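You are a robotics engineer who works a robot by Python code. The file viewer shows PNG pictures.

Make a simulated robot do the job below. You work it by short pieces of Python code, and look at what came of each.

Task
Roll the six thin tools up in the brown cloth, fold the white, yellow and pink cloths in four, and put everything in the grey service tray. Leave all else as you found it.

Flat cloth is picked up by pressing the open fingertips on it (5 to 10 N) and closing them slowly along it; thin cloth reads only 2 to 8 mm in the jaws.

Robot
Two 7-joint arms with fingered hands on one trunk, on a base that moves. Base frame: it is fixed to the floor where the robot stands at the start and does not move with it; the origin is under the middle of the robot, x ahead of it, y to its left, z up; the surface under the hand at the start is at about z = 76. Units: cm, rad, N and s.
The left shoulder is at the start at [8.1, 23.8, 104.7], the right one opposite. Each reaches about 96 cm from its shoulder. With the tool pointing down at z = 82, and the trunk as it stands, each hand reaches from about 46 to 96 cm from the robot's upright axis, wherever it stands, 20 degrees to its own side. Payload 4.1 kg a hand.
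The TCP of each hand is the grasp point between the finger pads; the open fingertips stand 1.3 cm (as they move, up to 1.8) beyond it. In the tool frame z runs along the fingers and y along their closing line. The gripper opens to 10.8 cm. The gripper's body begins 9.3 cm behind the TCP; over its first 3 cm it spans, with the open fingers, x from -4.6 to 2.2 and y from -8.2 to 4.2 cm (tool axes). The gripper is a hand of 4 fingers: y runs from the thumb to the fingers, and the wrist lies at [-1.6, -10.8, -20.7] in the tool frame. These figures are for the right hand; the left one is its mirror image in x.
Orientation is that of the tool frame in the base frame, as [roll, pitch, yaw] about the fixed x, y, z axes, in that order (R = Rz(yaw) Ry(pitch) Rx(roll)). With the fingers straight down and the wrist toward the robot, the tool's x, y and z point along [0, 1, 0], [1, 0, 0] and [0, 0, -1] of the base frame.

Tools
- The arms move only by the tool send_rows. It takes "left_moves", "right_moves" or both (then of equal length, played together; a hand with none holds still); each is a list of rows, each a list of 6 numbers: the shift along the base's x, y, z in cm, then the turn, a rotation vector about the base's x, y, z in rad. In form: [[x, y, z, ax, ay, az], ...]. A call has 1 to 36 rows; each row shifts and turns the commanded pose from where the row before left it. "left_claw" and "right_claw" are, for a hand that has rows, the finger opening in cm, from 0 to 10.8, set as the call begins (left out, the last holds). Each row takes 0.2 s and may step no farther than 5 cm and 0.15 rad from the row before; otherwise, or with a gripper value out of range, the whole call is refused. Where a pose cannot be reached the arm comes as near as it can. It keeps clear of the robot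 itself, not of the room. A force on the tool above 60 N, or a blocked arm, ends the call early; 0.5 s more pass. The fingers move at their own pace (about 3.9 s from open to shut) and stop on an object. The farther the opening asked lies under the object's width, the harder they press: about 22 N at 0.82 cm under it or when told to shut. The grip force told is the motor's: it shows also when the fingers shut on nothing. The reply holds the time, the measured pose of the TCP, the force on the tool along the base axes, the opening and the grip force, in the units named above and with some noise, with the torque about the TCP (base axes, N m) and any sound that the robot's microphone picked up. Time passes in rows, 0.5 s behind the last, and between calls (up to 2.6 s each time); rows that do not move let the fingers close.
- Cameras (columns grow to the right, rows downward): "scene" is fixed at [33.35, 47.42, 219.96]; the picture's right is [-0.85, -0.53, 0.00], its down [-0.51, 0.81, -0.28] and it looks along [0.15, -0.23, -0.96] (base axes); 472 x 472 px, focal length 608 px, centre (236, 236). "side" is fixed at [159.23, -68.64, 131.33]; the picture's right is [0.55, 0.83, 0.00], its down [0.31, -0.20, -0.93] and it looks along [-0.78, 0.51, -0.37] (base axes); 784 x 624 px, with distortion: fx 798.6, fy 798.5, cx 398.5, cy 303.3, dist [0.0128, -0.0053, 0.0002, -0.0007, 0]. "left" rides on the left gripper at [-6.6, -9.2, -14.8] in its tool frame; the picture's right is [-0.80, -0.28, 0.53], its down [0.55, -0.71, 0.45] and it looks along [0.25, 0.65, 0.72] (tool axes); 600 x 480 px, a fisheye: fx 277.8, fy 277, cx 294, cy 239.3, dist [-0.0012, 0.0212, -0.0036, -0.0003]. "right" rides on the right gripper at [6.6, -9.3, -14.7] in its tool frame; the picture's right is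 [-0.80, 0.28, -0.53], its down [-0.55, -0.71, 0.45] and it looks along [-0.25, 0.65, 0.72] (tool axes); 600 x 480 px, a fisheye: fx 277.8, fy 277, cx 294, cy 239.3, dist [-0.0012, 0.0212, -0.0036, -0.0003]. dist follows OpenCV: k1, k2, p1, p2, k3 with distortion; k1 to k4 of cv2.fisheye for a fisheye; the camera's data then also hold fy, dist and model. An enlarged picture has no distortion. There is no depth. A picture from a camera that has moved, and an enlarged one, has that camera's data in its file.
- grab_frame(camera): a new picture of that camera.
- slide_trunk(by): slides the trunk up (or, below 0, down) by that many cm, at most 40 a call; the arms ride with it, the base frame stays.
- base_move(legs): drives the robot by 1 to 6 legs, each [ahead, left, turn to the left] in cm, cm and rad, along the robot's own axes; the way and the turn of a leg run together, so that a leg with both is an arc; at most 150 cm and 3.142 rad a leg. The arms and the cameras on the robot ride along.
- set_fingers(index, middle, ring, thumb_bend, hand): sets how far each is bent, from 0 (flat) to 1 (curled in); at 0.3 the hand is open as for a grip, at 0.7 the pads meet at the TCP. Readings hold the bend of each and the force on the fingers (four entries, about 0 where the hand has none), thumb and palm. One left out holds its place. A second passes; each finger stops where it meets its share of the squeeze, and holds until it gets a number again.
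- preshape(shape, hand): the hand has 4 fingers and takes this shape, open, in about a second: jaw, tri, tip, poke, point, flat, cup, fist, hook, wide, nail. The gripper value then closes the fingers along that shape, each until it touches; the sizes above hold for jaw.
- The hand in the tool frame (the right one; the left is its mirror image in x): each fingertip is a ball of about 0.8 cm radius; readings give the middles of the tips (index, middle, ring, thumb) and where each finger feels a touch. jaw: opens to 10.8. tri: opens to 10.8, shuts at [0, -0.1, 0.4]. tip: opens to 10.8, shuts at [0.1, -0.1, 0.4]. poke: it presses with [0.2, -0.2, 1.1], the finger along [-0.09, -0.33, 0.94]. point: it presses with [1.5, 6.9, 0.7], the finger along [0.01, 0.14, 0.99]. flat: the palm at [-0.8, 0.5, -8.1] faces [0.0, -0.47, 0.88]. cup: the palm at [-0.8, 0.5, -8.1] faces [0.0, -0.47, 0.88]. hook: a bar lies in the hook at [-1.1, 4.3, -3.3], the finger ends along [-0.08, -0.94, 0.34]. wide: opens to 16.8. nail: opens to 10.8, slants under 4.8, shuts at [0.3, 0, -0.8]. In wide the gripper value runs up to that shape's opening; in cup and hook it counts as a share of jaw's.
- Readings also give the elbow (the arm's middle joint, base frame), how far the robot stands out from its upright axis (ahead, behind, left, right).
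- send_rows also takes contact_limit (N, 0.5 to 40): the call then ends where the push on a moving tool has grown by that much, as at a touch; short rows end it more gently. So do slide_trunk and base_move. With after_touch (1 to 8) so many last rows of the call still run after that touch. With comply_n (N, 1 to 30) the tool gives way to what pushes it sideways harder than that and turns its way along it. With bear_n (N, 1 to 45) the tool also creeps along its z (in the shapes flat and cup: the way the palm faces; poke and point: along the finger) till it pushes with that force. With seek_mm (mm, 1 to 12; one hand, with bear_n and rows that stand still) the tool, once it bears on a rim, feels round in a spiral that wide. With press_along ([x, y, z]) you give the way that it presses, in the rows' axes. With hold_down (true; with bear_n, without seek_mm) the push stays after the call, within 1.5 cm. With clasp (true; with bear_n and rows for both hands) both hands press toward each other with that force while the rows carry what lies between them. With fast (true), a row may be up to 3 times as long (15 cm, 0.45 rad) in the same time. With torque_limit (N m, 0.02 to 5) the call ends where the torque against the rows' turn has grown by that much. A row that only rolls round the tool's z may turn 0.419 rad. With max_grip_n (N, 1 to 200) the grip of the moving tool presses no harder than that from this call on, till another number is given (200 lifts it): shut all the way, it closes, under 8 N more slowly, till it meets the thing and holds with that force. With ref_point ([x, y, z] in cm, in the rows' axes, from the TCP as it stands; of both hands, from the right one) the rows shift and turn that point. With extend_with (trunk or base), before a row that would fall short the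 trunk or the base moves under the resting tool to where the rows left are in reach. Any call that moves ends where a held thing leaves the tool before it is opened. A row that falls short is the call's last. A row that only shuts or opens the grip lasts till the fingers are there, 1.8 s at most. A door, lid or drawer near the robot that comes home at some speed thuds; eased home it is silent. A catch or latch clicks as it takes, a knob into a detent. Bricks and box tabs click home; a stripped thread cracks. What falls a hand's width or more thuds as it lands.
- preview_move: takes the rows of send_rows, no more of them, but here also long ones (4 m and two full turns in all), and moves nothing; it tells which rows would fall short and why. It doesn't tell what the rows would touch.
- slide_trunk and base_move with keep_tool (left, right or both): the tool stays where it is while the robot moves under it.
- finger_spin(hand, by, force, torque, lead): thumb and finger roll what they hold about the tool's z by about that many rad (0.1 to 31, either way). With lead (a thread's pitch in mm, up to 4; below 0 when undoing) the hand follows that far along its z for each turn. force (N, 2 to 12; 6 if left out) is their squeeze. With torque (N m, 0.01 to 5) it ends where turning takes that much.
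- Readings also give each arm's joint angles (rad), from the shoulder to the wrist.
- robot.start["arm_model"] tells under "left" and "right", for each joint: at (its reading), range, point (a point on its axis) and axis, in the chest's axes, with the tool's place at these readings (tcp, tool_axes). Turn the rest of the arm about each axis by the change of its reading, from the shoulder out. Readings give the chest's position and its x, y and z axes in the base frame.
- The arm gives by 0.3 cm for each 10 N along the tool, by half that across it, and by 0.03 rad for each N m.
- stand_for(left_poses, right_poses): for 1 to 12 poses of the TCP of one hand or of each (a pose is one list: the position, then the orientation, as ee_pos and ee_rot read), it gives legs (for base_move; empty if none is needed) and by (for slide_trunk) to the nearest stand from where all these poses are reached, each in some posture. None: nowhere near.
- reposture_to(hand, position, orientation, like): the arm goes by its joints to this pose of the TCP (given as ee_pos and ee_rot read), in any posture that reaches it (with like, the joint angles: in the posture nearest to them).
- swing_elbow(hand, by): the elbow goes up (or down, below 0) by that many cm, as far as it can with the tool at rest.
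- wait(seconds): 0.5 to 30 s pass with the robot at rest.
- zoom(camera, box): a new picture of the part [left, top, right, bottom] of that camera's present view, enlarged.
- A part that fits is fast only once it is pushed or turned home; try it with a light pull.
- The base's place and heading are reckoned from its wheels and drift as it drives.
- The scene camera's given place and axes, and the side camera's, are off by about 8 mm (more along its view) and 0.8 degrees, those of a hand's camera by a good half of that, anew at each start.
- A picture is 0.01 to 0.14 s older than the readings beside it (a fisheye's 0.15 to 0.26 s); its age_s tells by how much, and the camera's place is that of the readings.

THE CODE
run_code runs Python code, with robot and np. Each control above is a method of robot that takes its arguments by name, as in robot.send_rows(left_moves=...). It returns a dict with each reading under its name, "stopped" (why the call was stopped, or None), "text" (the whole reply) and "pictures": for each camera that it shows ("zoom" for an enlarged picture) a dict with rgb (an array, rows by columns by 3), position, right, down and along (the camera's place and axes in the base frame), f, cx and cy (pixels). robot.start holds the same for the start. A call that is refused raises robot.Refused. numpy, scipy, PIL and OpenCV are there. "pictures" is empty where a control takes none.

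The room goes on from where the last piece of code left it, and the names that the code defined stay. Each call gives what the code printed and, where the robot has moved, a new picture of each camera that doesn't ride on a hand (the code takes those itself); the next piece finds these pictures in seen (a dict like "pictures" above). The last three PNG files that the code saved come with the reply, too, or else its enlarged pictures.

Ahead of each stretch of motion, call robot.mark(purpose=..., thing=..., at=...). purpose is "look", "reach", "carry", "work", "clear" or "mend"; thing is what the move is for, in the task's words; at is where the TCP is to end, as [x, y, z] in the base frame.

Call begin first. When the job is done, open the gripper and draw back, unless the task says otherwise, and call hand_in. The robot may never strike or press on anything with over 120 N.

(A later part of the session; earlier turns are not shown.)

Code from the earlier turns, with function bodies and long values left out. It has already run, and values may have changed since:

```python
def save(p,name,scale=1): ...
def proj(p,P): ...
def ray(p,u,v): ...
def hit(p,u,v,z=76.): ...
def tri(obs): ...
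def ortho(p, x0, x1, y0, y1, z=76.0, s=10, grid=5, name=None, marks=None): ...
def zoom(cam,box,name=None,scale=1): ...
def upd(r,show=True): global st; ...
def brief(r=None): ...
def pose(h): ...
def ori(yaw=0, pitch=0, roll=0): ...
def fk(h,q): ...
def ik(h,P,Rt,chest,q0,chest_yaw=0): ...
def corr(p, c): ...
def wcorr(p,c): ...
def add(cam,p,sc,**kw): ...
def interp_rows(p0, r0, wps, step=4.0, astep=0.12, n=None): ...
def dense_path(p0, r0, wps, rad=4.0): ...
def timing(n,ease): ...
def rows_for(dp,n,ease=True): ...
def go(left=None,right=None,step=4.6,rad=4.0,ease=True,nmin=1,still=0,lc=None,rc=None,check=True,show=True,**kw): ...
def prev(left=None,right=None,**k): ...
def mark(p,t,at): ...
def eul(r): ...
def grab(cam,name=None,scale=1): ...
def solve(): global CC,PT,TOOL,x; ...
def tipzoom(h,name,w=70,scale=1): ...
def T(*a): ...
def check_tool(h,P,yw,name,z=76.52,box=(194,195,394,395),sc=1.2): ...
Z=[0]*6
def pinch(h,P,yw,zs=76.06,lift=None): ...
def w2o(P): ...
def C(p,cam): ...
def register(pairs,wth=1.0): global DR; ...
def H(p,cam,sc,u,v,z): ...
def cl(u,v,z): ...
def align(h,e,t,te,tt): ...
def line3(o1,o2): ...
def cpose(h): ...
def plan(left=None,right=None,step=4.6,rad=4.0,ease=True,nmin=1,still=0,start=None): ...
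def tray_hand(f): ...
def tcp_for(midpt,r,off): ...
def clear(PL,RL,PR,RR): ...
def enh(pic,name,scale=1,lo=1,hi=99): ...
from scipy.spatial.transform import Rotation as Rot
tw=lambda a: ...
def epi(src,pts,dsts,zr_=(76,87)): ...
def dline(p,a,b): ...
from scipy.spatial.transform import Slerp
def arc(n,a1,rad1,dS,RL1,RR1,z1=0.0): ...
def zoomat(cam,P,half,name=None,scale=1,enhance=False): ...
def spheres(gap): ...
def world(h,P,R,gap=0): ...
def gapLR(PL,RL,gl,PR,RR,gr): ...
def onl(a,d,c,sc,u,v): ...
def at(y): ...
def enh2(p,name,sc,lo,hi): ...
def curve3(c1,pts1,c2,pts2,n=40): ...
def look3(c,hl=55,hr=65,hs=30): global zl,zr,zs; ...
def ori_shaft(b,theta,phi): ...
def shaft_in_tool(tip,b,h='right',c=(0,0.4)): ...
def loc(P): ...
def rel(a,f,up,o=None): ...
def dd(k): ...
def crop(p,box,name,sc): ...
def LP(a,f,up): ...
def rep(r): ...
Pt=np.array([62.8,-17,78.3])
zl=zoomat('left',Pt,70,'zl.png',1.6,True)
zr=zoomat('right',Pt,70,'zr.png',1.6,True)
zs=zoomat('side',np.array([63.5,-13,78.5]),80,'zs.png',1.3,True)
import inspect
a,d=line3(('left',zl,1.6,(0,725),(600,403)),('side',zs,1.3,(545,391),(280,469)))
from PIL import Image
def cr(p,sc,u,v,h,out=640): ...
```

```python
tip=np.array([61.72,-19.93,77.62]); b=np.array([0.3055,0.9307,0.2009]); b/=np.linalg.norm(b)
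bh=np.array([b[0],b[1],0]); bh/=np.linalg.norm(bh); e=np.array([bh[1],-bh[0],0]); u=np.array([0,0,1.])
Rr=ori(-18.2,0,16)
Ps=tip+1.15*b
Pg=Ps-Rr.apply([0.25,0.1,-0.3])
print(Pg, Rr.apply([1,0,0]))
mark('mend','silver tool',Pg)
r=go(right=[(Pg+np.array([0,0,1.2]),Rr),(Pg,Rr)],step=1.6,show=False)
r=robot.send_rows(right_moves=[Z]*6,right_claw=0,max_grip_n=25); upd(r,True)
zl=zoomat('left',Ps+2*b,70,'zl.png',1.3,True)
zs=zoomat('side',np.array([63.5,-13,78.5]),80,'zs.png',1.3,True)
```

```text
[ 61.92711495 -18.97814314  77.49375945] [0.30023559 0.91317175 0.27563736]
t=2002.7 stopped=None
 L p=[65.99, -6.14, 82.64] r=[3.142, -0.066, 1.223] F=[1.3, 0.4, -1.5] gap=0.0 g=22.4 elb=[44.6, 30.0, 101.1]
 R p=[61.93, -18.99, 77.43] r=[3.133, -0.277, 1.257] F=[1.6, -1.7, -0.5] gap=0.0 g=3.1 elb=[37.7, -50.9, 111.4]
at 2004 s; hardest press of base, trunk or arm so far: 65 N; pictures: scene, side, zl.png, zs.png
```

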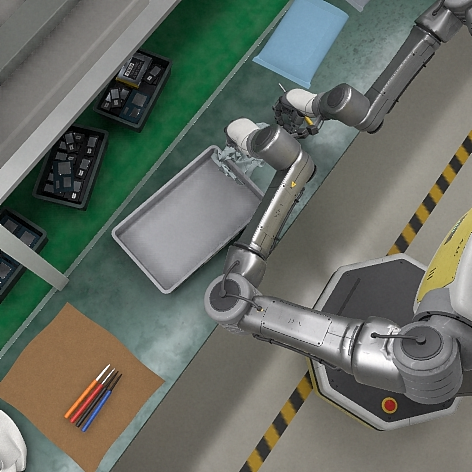

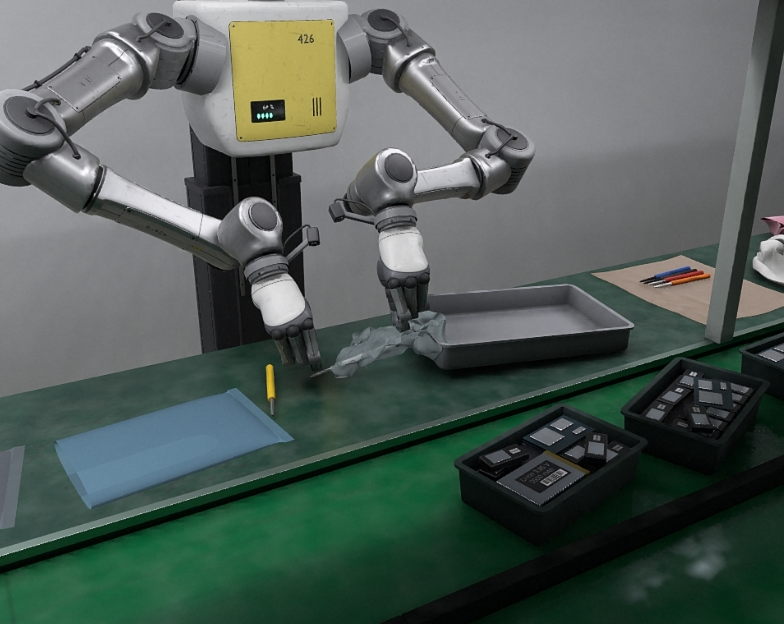

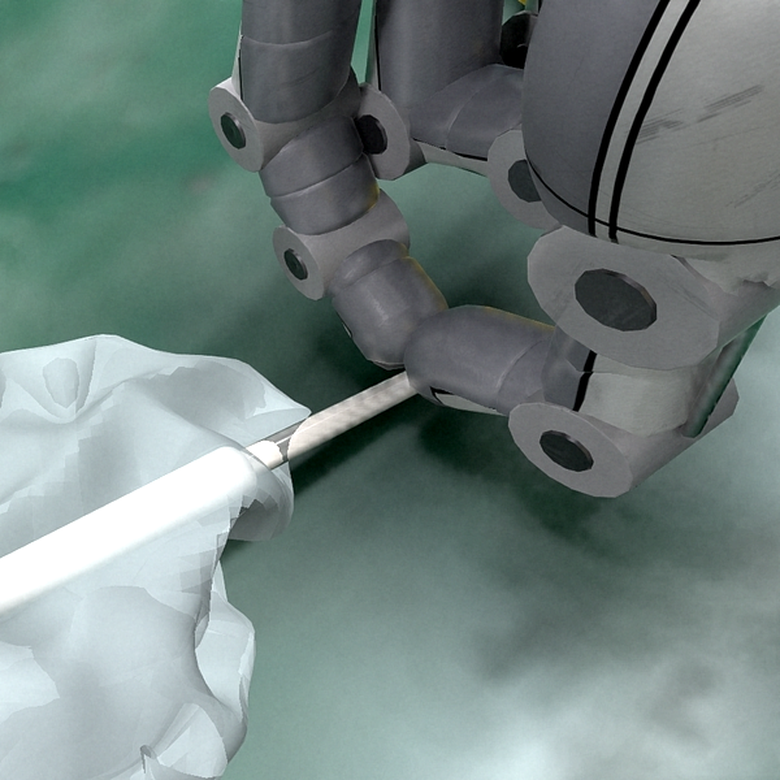

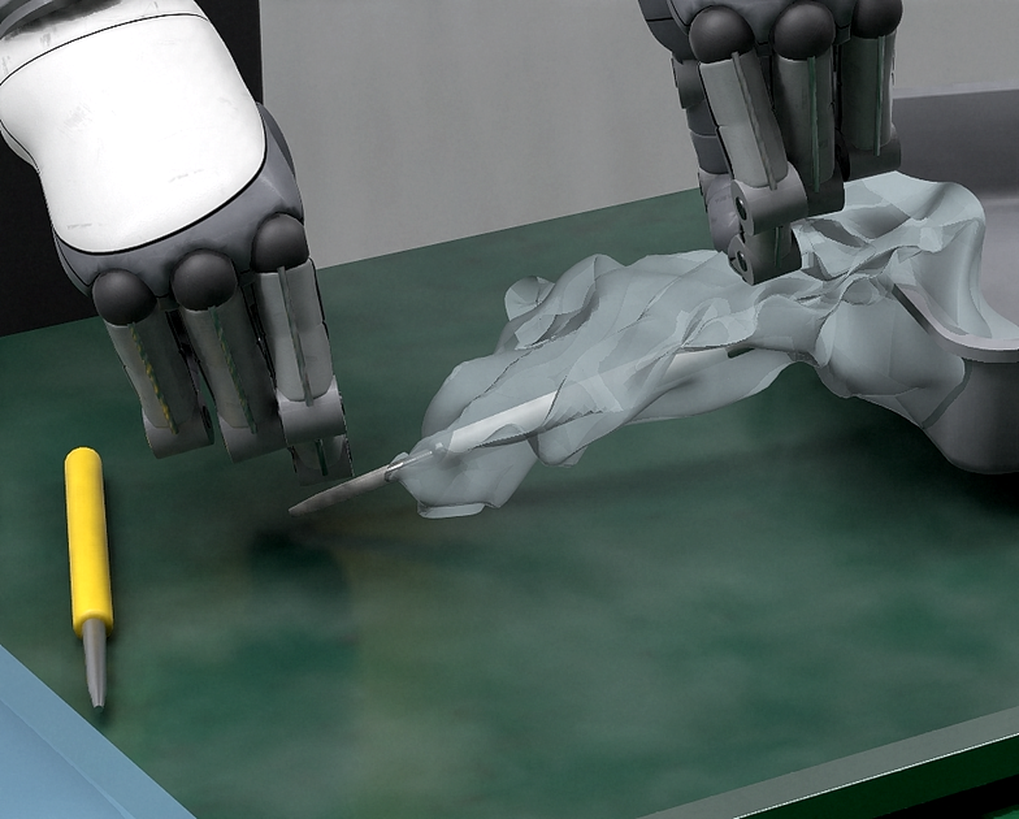

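```python
pl,Rl=cpose('left')[:2]; pr,Rr_=cpose('right')[:2]
print(pl,pr)
r=go(left=[(pl+np.array([0,0,-1.3]),None)],right=[(pr+np.array([0,0.15,-0.3]),None)],step=0.7,rc=2.2,lc=0,still=2,max_grip_n=40)
zl=zoomat('left',Ps+2*b,70,'zl.png',1.3,True)
zs=zoomat('side',np.array([63.5,-13,78.5]),80,'zs.png',1.3,True)
```

```text
[65.99 -6.14 82.64] [ 61.93 -18.99  77.43]
t=2007.8 stopped=None
 L p=[65.96, -6.2, 81.38] r=[3.142, -0.066, 1.223] F=[1.6, -0.5, 1.3] gap=0.0 g=21.9 elb=[44.2, 29.9, 100.4]
 R p=[61.94, -18.84, 77.13] r=[3.133, -0.277, 1.257] F=[1.4, -2.8, -0.5] gap=2.36 g=0.1 elb=[37.7, -50.8, 111.2]
at 2009 s; hardest press of base, trunk or arm so far: 65 N; pictures: scene, side, zl.png, zs.png
```

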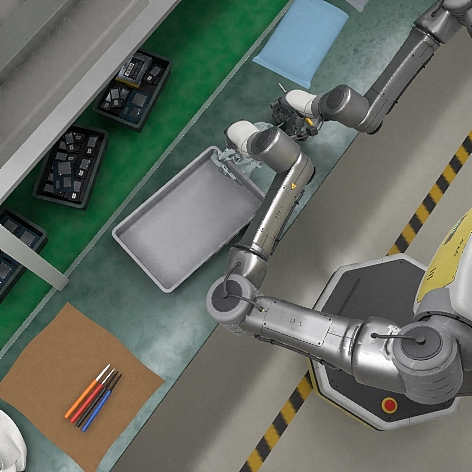

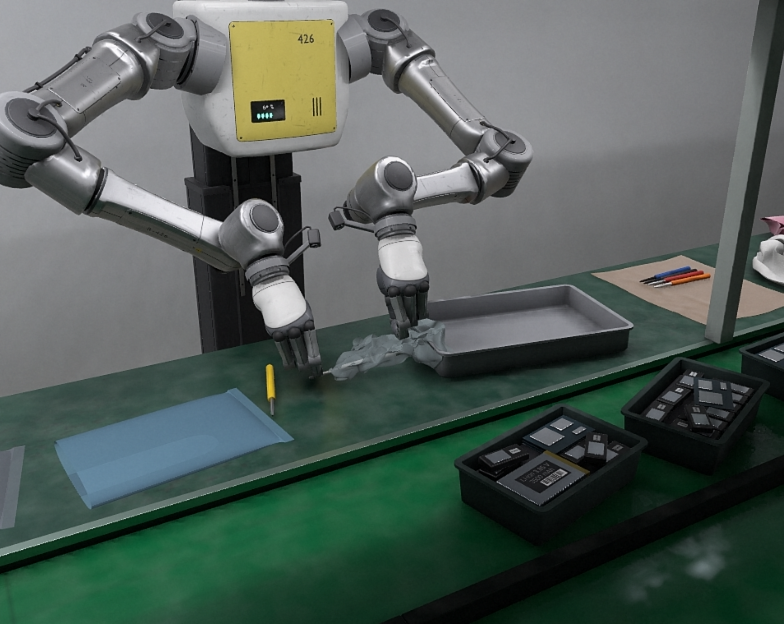

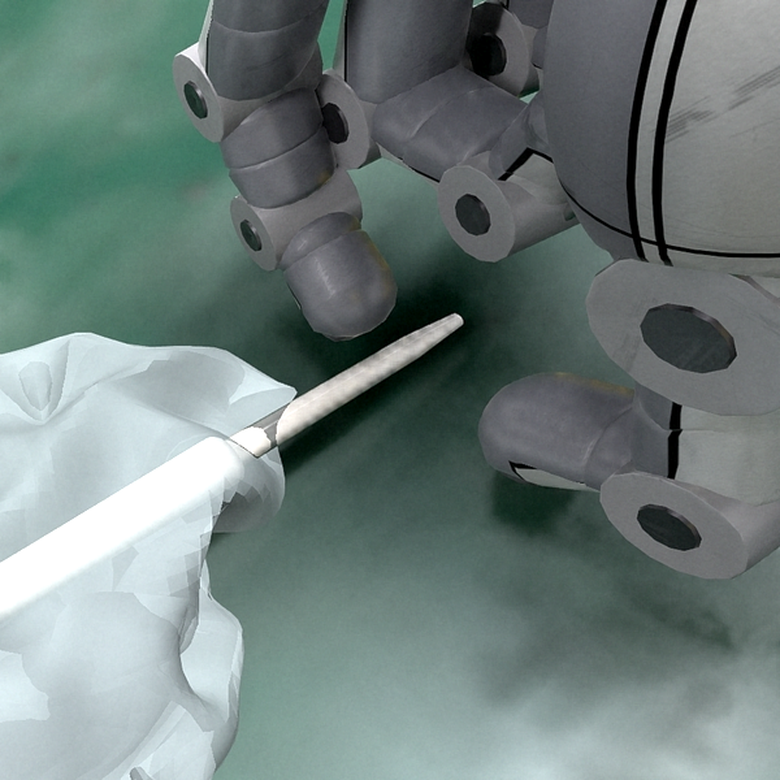

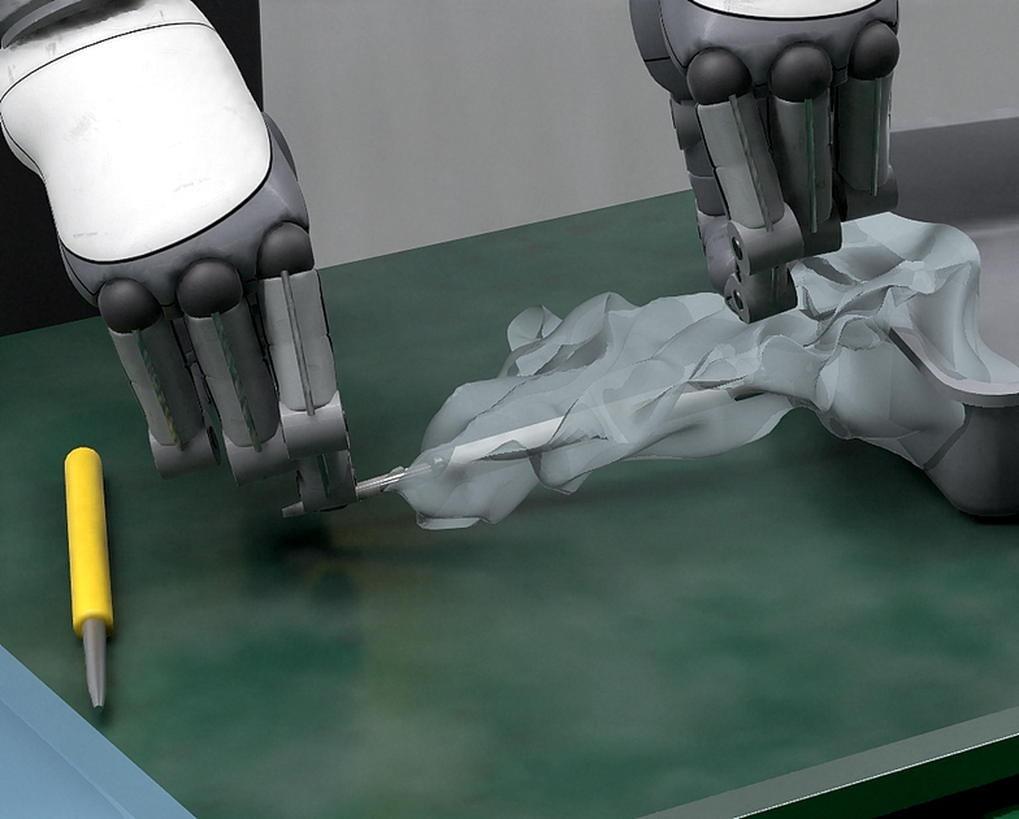

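```python
print('tip',T(('left',zl,1.3,462,319),('side',zs,1.3,282,513)))
print('sh',T(('left',zl,1.3,233,452),('side',zs,1.3,432,466)))
a,d=line3(('left',zl,1.3,(0,590),(462,319)),('side',zs,1.3,(735,397),(282,513)))
print(a,d,onl(a,d,C(zl,'left'),1.3,463,318))
```

```text
tip (array([ 62.53, -20.3 ,  76.63]), array([0.04, 0.04]))
sh (array([ 63.77, -16.03,  77.55]), array([0.08, 0.08]))
plane angle 88.0
[ 64.35088592 -14.56721495  77.54971288] [0.29853515 0.94188328 0.15405409] [ 62.51190942 -20.36921593  76.60073971]
at 2009 s; hardest press of base, trunk or arm so far: 65 N; pictures: none, as the robot has not moved
```

```python
tip=np.array([62.52,-20.33,76.62]); b=np.array([0.2985,0.942,0.154]); b/=np.linalg.norm(b)
bh=np.array([b[0],b[1],0]); bh/=np.linalg.norm(bh); e=np.array([bh[1],-bh[0],0])
Rr=ori(-17.6,0,14)
Ps=tip+1.1*b
Pg=Ps-Rr.apply([0.25,0.1,-0.6]); print(Pg)
Pg[2]=76.15
r=go(right=[(Pg,Rr)],step=0.8,show=False)
r=robot.send_rows(right_moves=[Z]*6,right_claw=0,max_grip_n=25); upd(r,True)
print(r['text'][-900:])
zl=zoomat('left',Ps+2*b,70,'zl.png',1.3,True)
zs=zoomat('side',np.array([63.5,-13,78.5]),80,'zs.png',1.3,True)
```

```text
[ 62.7235439  -19.35651801  76.14672666]
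t=2015.1 stopped=None
 L p=[65.97, -6.2, 81.39] r=[3.142, -0.066, 1.223] F=[1.8, -0.3, 1.5] gap=0.0 g=22.0 elb=[44.2, 29.9, 100.4]
 R p=[62.69, -19.32, 76.16] r=[-3.138, -0.248, 1.264] F=[2.0, -1.6, -0.6] gap=0.0 g=4.6 elb=[38.2, -50.3, 111.1]
ce: [2.0, -1.6, -0.6]
right_mean force: [2.05, -1.57, -0.72]
right_torque: [0.37, 0.21, 0.07]
right_finger_gap: 0.0
right_grasp_force: 4.6
right_shape: nail
right_bend: [0.74, 0.96, 0.98, 0.3]
right_finger forces: [4.0, 0.1, 0.1, 0.0, 14.1, 0.1]
right_fingertips: [[0.48, 0.58, -0.77], [-0.92, -0.38, -5.6], [-2.63, -0.68, -6.58], [0.28, -0.77, -0.89]]
right_touch: [[0.28, 0.21, -0.51], -, -, [0.05, -0.19, -0.22]]
right_joint angles: [1.002, 1.042, -1.726, 2.035, 0.18, -1.044, 2.231]
right_elbow: [38.2, -50.3, 111.1]
right joints allow a turn about the tool's z of: [0.698, -5.061]
trunk travel left (down, up): [-69.8, 24.2]
robot x, y, heading: [3.25, 0.08, 0.015]
stands out: [68.0, 29.0, 34.0, 59.0]
chest position: [3.81, 0.09, 119.17]
chest axes: [[0.9999, 0.0154, -0.0043], [-0.0154, 0.9999, 0.0012], [0.0043, -0.0011, 1.0]]
hardest press of base, trunk or arm so far: 65 N
stops so far: 1
at 2016 s; hardest press of base, trunk or arm so far: 65 N; pictures: scene, side, zl.png, zs.png
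```

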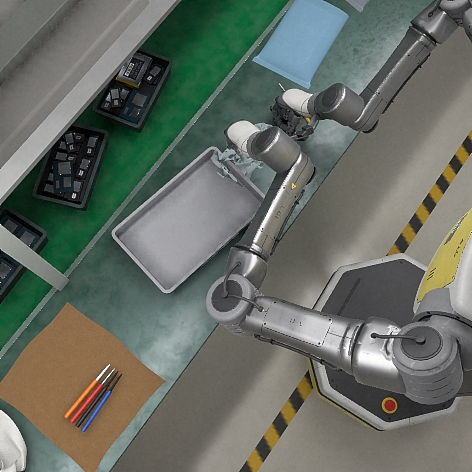

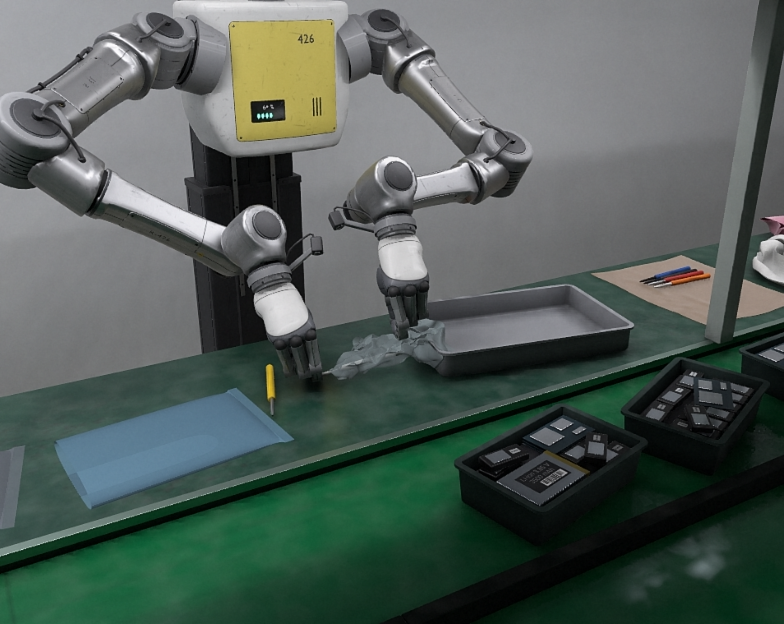

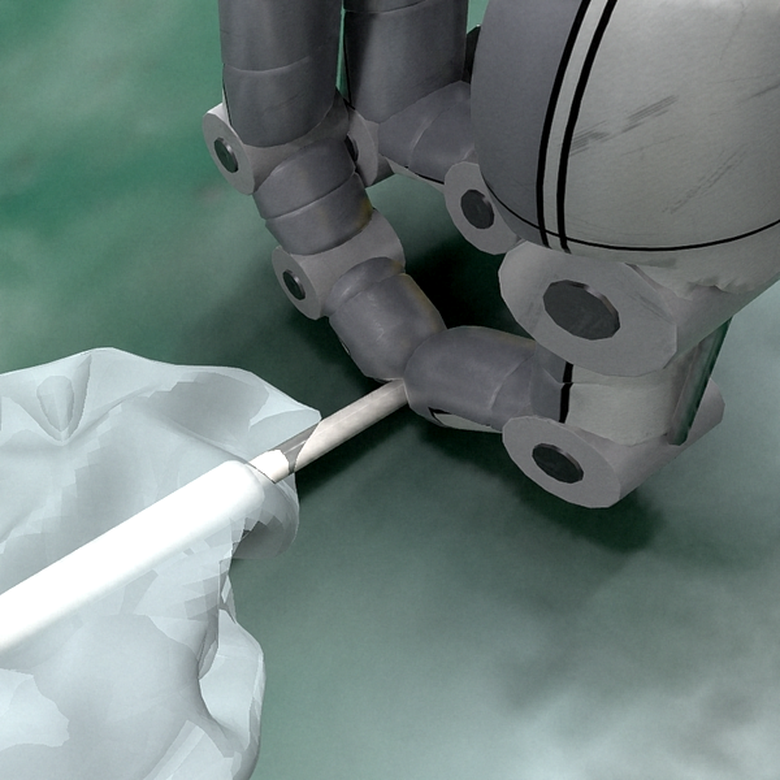

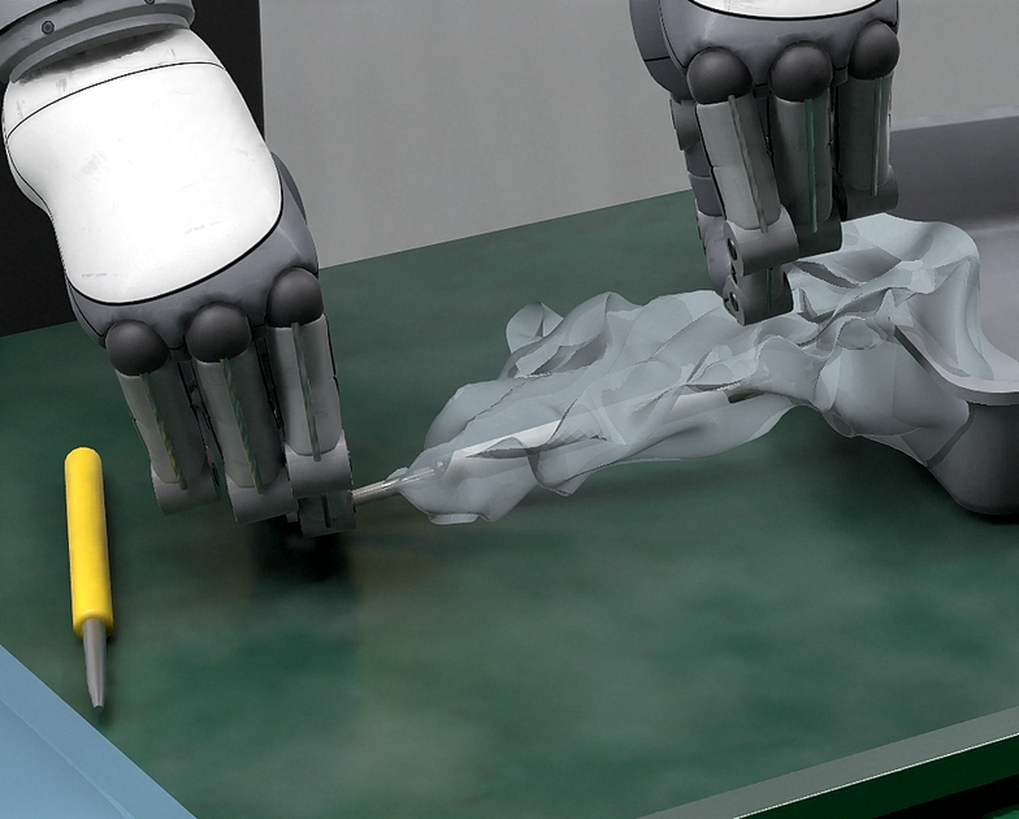

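```python
pl=cpose('left')[0]; pr=cpose('right')[0]
PLt=np.array([65.9,-9.3,79.8]); PRt=pr+2.2*bh
RL=ori(-18,0,-6); RR=ori(-17.6,0,16)
print(gapLR(PLt,RL,0,PRt,RR,0))
for f in (0.5,1.0):
    r=go(left=[(pl+(PLt-pl)*f,Slerp([0,1],Rot.concatenate([ori(-20,0,4),RL]))(f))],right=[(pr+(PRt-pr)*f,RR)],step=0.7,still=0)
    print(r['right_finger forces'] if 'right_finger forces' in r else [k for k in r if 'finger' in k])
    zl=zoomat('left',np.array([64,-15,77]),85,'zl.png',1.3,True)
    if np.linalg.norm(r['right_force'][:2] if 'right_force' in r else [0,0])>11: break
zr=zoomat('right',np.array([64,-14,77]),85,'zr.png',1.3,True)
zs=zoomat('side',np.array([64.5,-12,78]),80,'zs.png',1.3,True)
```

```text
(-0.8, 15, 15)
t=2019.5 stopped=stopped in row 1 (left hand): the held thing left the tool; the commanded pose is now the measured one
 L p=[66.0, -6.61, 81.11] r=[3.14, -0.044, 1.225] F=[0.5, 0.5, 1.0] gap=0.0 g=21.8 elb=[44.0, 29.8, 100.1]
 R p=[62.72, -19.11, 76.12] r=[-3.141, -0.255, 1.265] F=[1.8, -2.7, -1.0] gap=0.0 g=4.7 elb=[38.2, -50.3, 110.9]
[3.9, 0.0, 0.1, 0.0, 13.5, 0.0]
t=2022.1 stopped=None
 L p=[65.95, -9.1, 79.87] r=[-3.142, 0.103, 1.258] F=[1.2, 4.2, 2.0] gap=0.0 g=22.1 elb=[42.9, 29.0, 98.2]
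 R p=[63.33, -17.28, 76.18] r=[3.138, -0.276, 1.266] F=[0.8, -6.1, -1.2] gap=0.0 g=7.5 elb=[38.9, -49.3, 110.1]
[4.9, 0.0, 0.0, 0.0, 5.1, 0.1]
at 2024 s; hardest press of base, trunk or arm so far: 65 N; pictures: scene, side, zl.png, zr.png, zs.png
```

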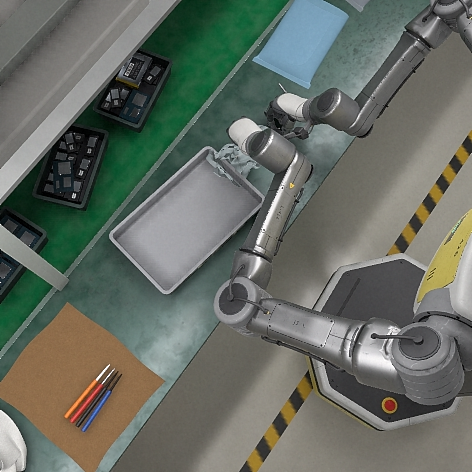

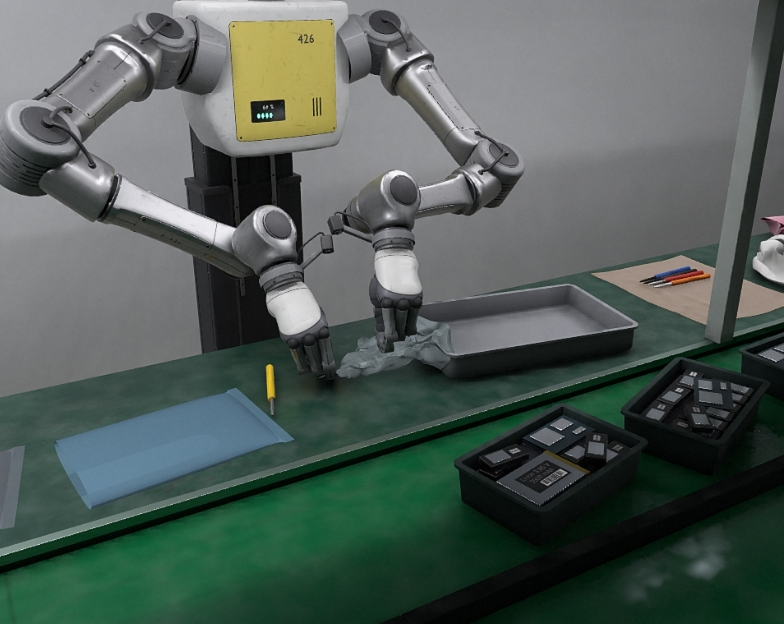

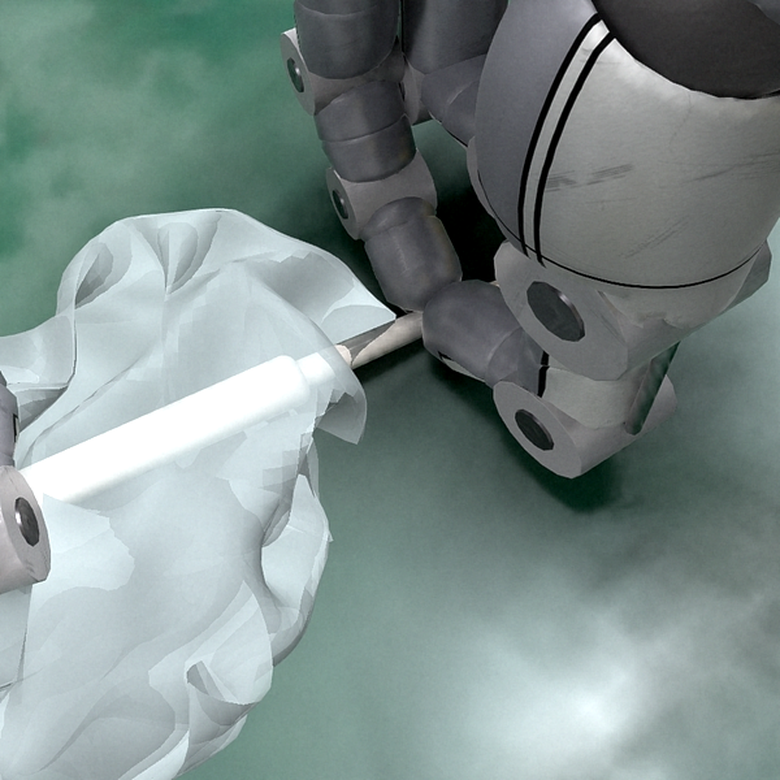

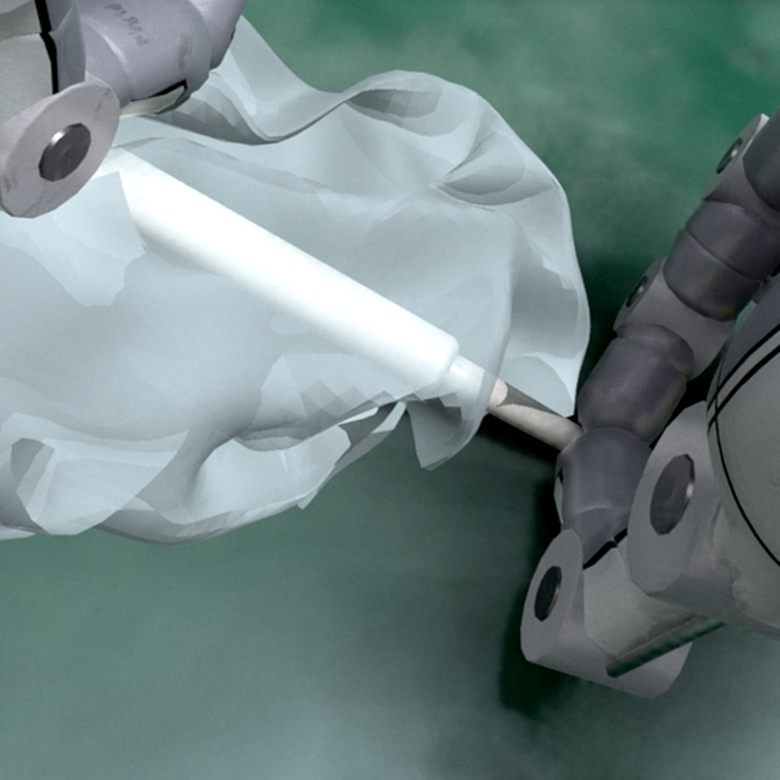

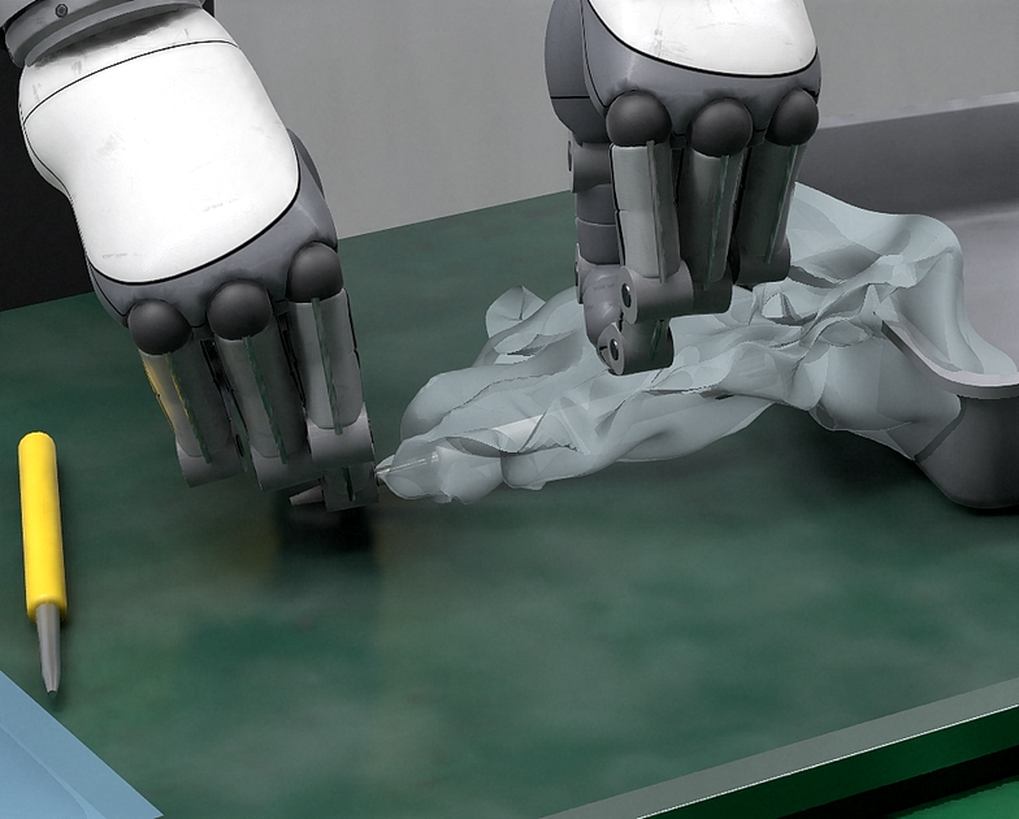

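```python
print('sh',T(('left',zl,1.3,303,380),('right',zr,1.3,452,370),('side',zs,1.3,438,460)))
print('V1',T(('left',zl,1.3,352,368),('right',zr,1.3,490,411)))
print('apex',T(('left',zl,1.3,396,318),('right',zr,1.3,574,416)))
print('lowflap',T(('left',zl,1.3,360,443),('right',zr,1.3,425,469)))
a,d=line3(('left',zl,1.3,(40,487),(410,326)),('side',zs,1.3,(530,435),(290,503)))
print(a,d,'tip',onl(a,d,C(zs,'side'),1.3,290,503))
z1=zoom('side',[290,190,390,290],'z1.png',1.2)
z2=zoom('scene',[225,90,335,200],'z2.png',1.6)
```

```text
sh (array([ 64.11, -14.42,  76.95]), array([0.02, 0.  , 0.02]))
V1 (array([ 63.74, -15.23,  76.54]), array([0.08, 0.08]))
apex (array([ 63.95, -16.63,  76.37]), array([0.03, 0.03]))
lowflap (array([ 62.78, -14.31,  76.1 ]), array([0.05, 0.05]))
plane angle 88.0
[ 64.22926316 -14.45459927  76.98309329] [0.28819777 0.94115598 0.17654308] tip [ 62.92660926 -18.70862432  76.18511856]
at 2027 s; hardest press of base, trunk or arm so far: 65 N; pictures: z1.png, z2.png
```

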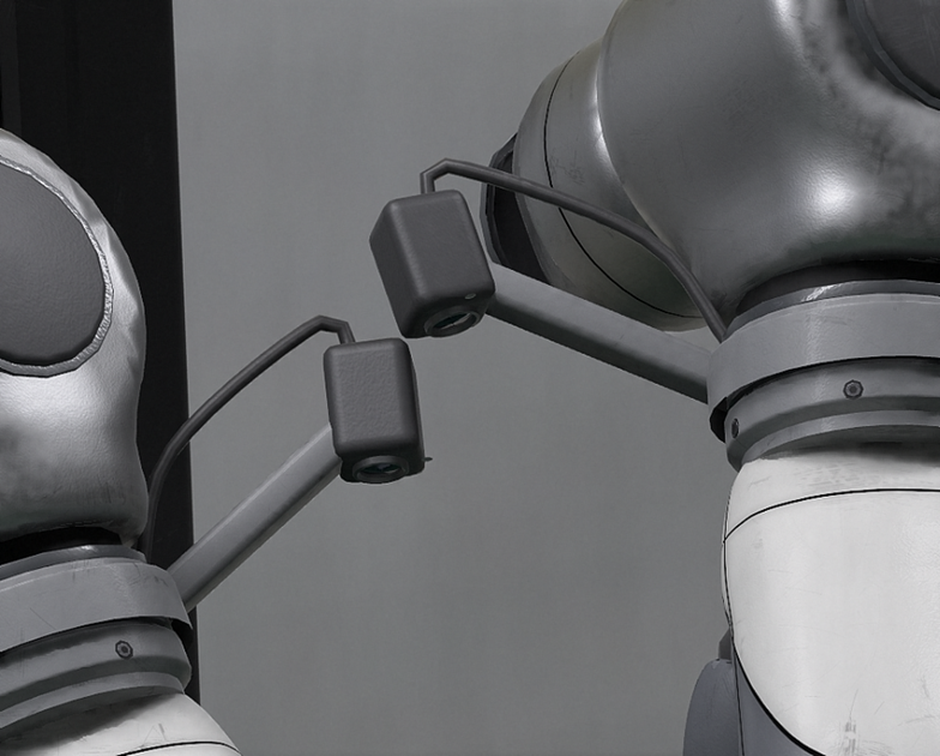

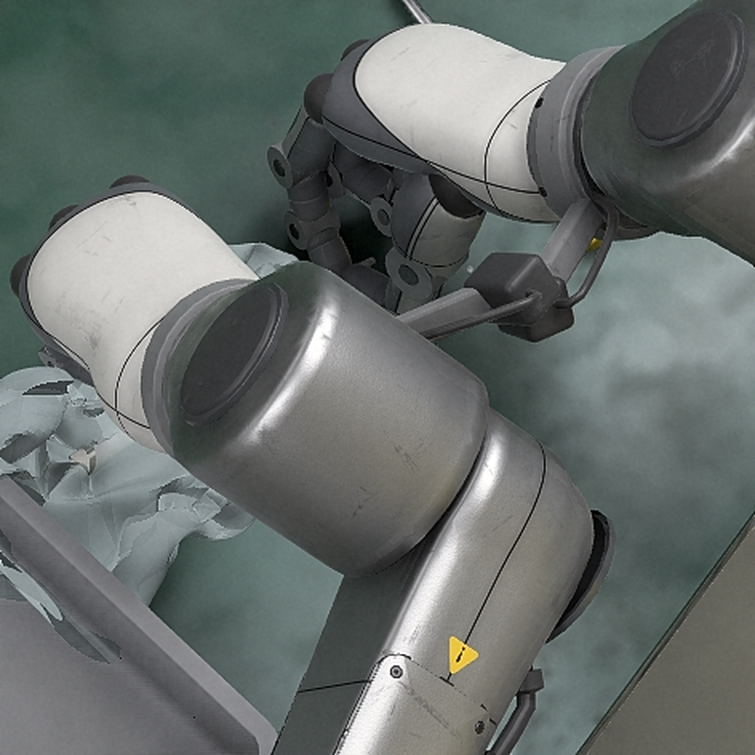

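```python
sh=np.array([64.11,-14.42,76.5]); bh=np.array([0.293,0.956,0]); e=np.array([bh[1],-bh[0],0])
PL=sh+8.3*bh; PL[2]=76.3
PR=sh-0.2*bh; PR[2]=76.2
for yl,pl_,rl in [(-17,0,-6),(-17,0,-14),(-10,0,-10),(-5,0,-10),(-17,10,-10),(-5,0,-16)]:
    print((yl,pl_,rl),[(yr,rr,gapLR(PL,ori(yl,pl_,rl),0.9,PR,ori(yr,0,rr),2.2)) for yr,rr in [(-17,16),(-17,25),(-25,20),(-30,20),(-25,28)]])
print('now',gapLR(cpose('left')[0],cpose('left')[1],0,cpose('right')[0],cpose('right')[1],0))
```

```text
(-17, 0, -6) [(-17, 16, (-2.7, 15, 15)), (-17, 25, (-0.2, 15, 15)), (-25, 20, (-2.8, 15, 15)), (-30, 20, (-3.1, 15, 15)), (-25, 28, (-0.7, 15, 15))]
(-17, 0, -14) [(-17, 16, (-0.6, 15, 15)), (-17, 25, (1.9, 15, 15)), (-25, 20, (-0.8, 15, 15)), (-30, 20, (-1.5, 15, 15)), (-25, 28, (1.4, 15, 15))]
(-10, 0, -10) [(-17, 16, (-2.7, 15, 15)), (-17, 25, (-0.3, 15, 15)), (-25, 20, (-2.9, 15, 15)), (-30, 20, (-3.6, 15, 15)), (-25, 28, (-0.7, 15, 15))]
(-5, 0, -10) [(-17, 16, (-2.9, 15, 15)), (-17, 25, (-0.9, 15, 15)), (-25, 20, (-3.1, 15, 15)), (-30, 20, (-3.2, 15, 15)), (-25, 28, (-1.3, 15, 15))]
(-17, 10, -10) [(-17, 16, (-0.2, 15, 15)), (-17, 25, (1.7, 15, 15)), (-25, 20, (-0.5, 15, 15)), (-30, 20, (-1.1, 15, 15)), (-25, 28, (1.3, 15, 15))]
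(-5, 0, -16) [(-17, 16, (-1.9, 15, 15)), (-17, 25, (0.6, 15, 15)), (-25, 20, (-2.1, 15, 15)), (-30, 20, (-2.9, 15, 15)), (-25, 28, (0.2, 15, 15))]
now (-0.7, 15, 15)
at 2027 s; hardest press of base, trunk or arm so far: 65 N; pictures: none, as the robot has not moved
```

```python
RL=ori(-21,3,-14); RR=ori(-16,0,25)
print(gapLR(PL,RL,0.9,PR,RR,2.2))
offL=RL.apply([-0.25,0.1,0])
A1=sh+10.2*bh-offL; A1[2]=80.7
A2=sh+9.6*bh-offL; A2[2]=79.0
A3=sh+8.2*bh-offL; A3[2]=76.9
pr=cpose('right')[0]
mark('mend','silver tool',A3)
r=go(left=[(A1,RL)],right=[(pr+np.array([0,0,0.02]),RR)],step=1.3,lc=2.6,rc=0,still=1)
print(r['right_finger forces'])
zr=zoomat('right',sh+7*bh+np.array([0,0,2]),85,'zr.png',1.3,True)
zs=zoomat('side',np.array([65.5,-9,78]),80,'zs.png',1.3,True)
```

```text
(2.7, 15, 15)
t=2028.7 stopped=None
 L p=[66.98, -4.65, 80.73] r=[-3.091, 0.244, 1.213] F=[-0.8, -4.6, 3.0] gap=2.65 g=0.0 elb=[42.3, 34.5, 99.4]
 R p=[63.36, -17.19, 76.26] r=[-3.134, -0.436, 1.29] F=[2.4, -2.6, 0.7] gap=0.0 g=4.3 elb=[36.3, -51.3, 109.1]
[21.5, 0.0, 0.1, 0.0, 7.8, 0.1]
at 2030 s; hardest press of base, trunk or arm so far: 65 N; pictures: scene, side, zr.png, zs.png
```

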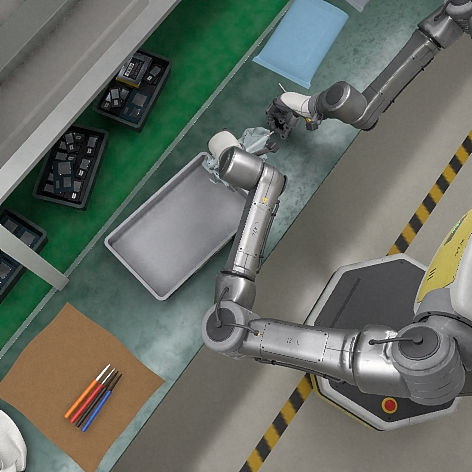

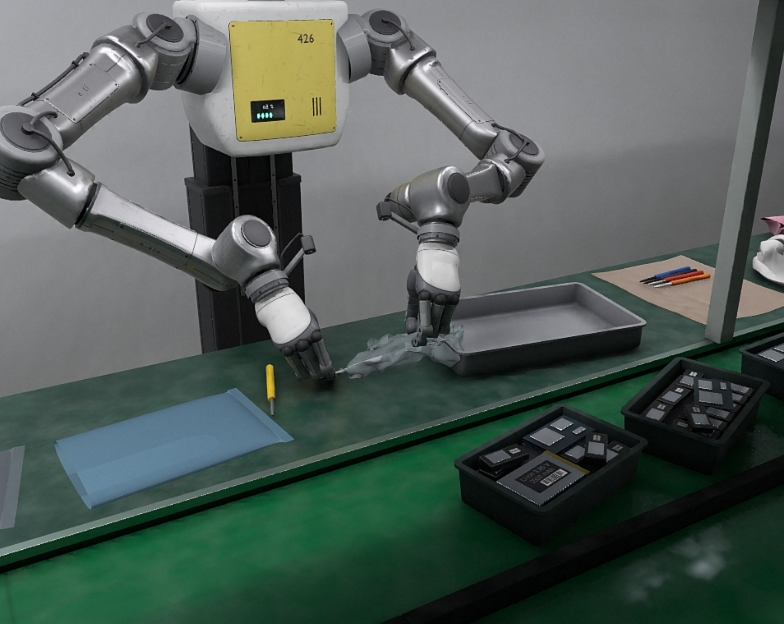

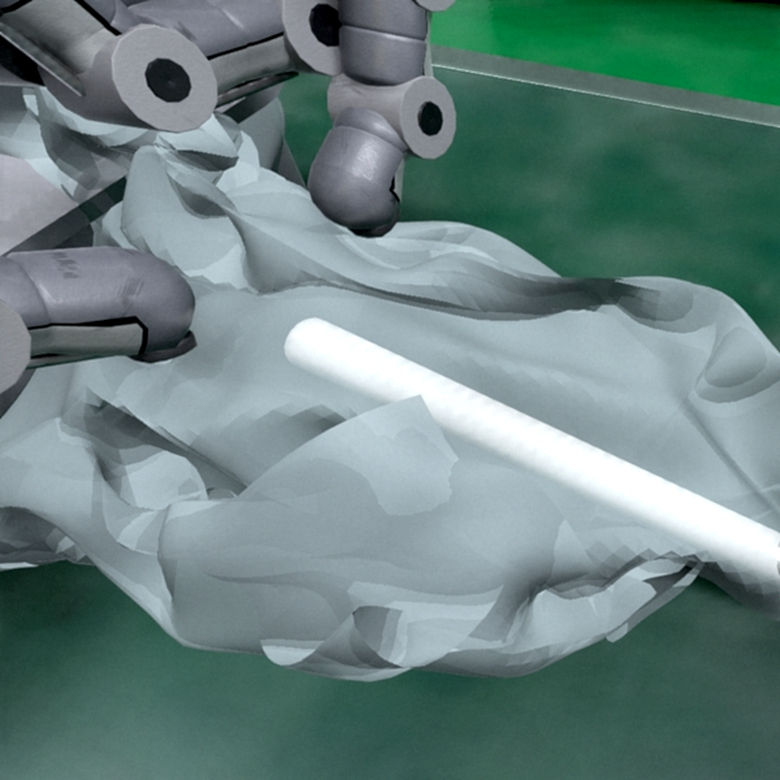

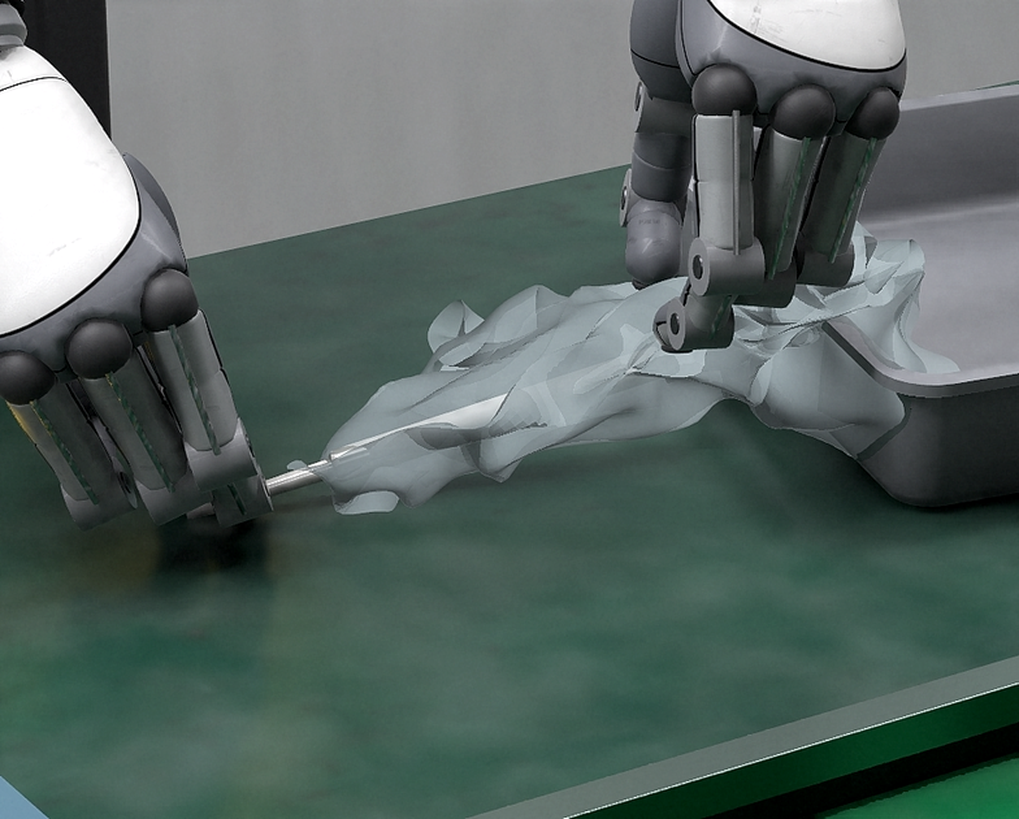

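```python
a,d=line3(('right',zr,1.3,(303,340),(760,563)),('side',zs,1.3,(500,407),(270,486)))
if d[1]<0: d=-d
hend=onl(a,d,C(zr,'right'),1.3,295,336); print(a,d,hend)
b=d; bh=np.array([d[0],d[1],0]); bh/=np.linalg.norm(bh); e=np.array([bh[1],-bh[0],0])
sh=hend-10.45*d; print('sh',sh)
def S(s,z):
    P=sh+s*bh-offL; P[2]=z; return P
print(S(10.3,80.7),cpose('left')[0])
ok=np.linalg.norm(S(10.3,80.7)-cpose('left')[0])<1.5
if ok:
    r=go(left=[(S(10.3,79.3),RL),(S(9.2,78.0),RL),(S(7.3,77.0),RL)],step=0.8,still=0)
    print(r['right_finger forces'],r['left_finger forces'])
    zr=zoomat('right',sh+4*bh,110,'zr.png',1.5,True)
    zs=zoomat('side',np.array([65,-11,78]),80,'zs.png',1.3,True)
```

```text
plane angle 89.0
[ 63.86413784 -14.37705338  76.96305934] [0.26892793 0.9356189  0.2286811 ] [66.71746323 -4.45013688 79.38936581]
sh [ 63.90716631 -14.22735436  76.99964832]
[66.74326757 -4.06478065 80.7       ] [66.98 -4.65 80.73]
t=2034.6 stopped=None
 L p=[66.16, -6.8, 77.47] r=[-3.088, 0.241, 1.215] F=[4.0, 0.5, 13.4] gap=2.56 g=0.0 elb=[41.6, 32.2, 97.4]
 R p=[63.31, -17.21, 76.26] r=[-3.14, -0.44, 1.294] F=[1.9, -2.4, -0.5] gap=0.0 g=14.4 elb=[36.1, -51.4, 109.0]
[13.6, 0.1, 0.0, 0.0, 15.4, 0.0] [0.1, 0.1, 0.0, 0.0, 0.0, 0.1]
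at 2036 s; hardest press of base, trunk or arm so far: 65 N; pictures: scene, side, zr.png, zs.png
```

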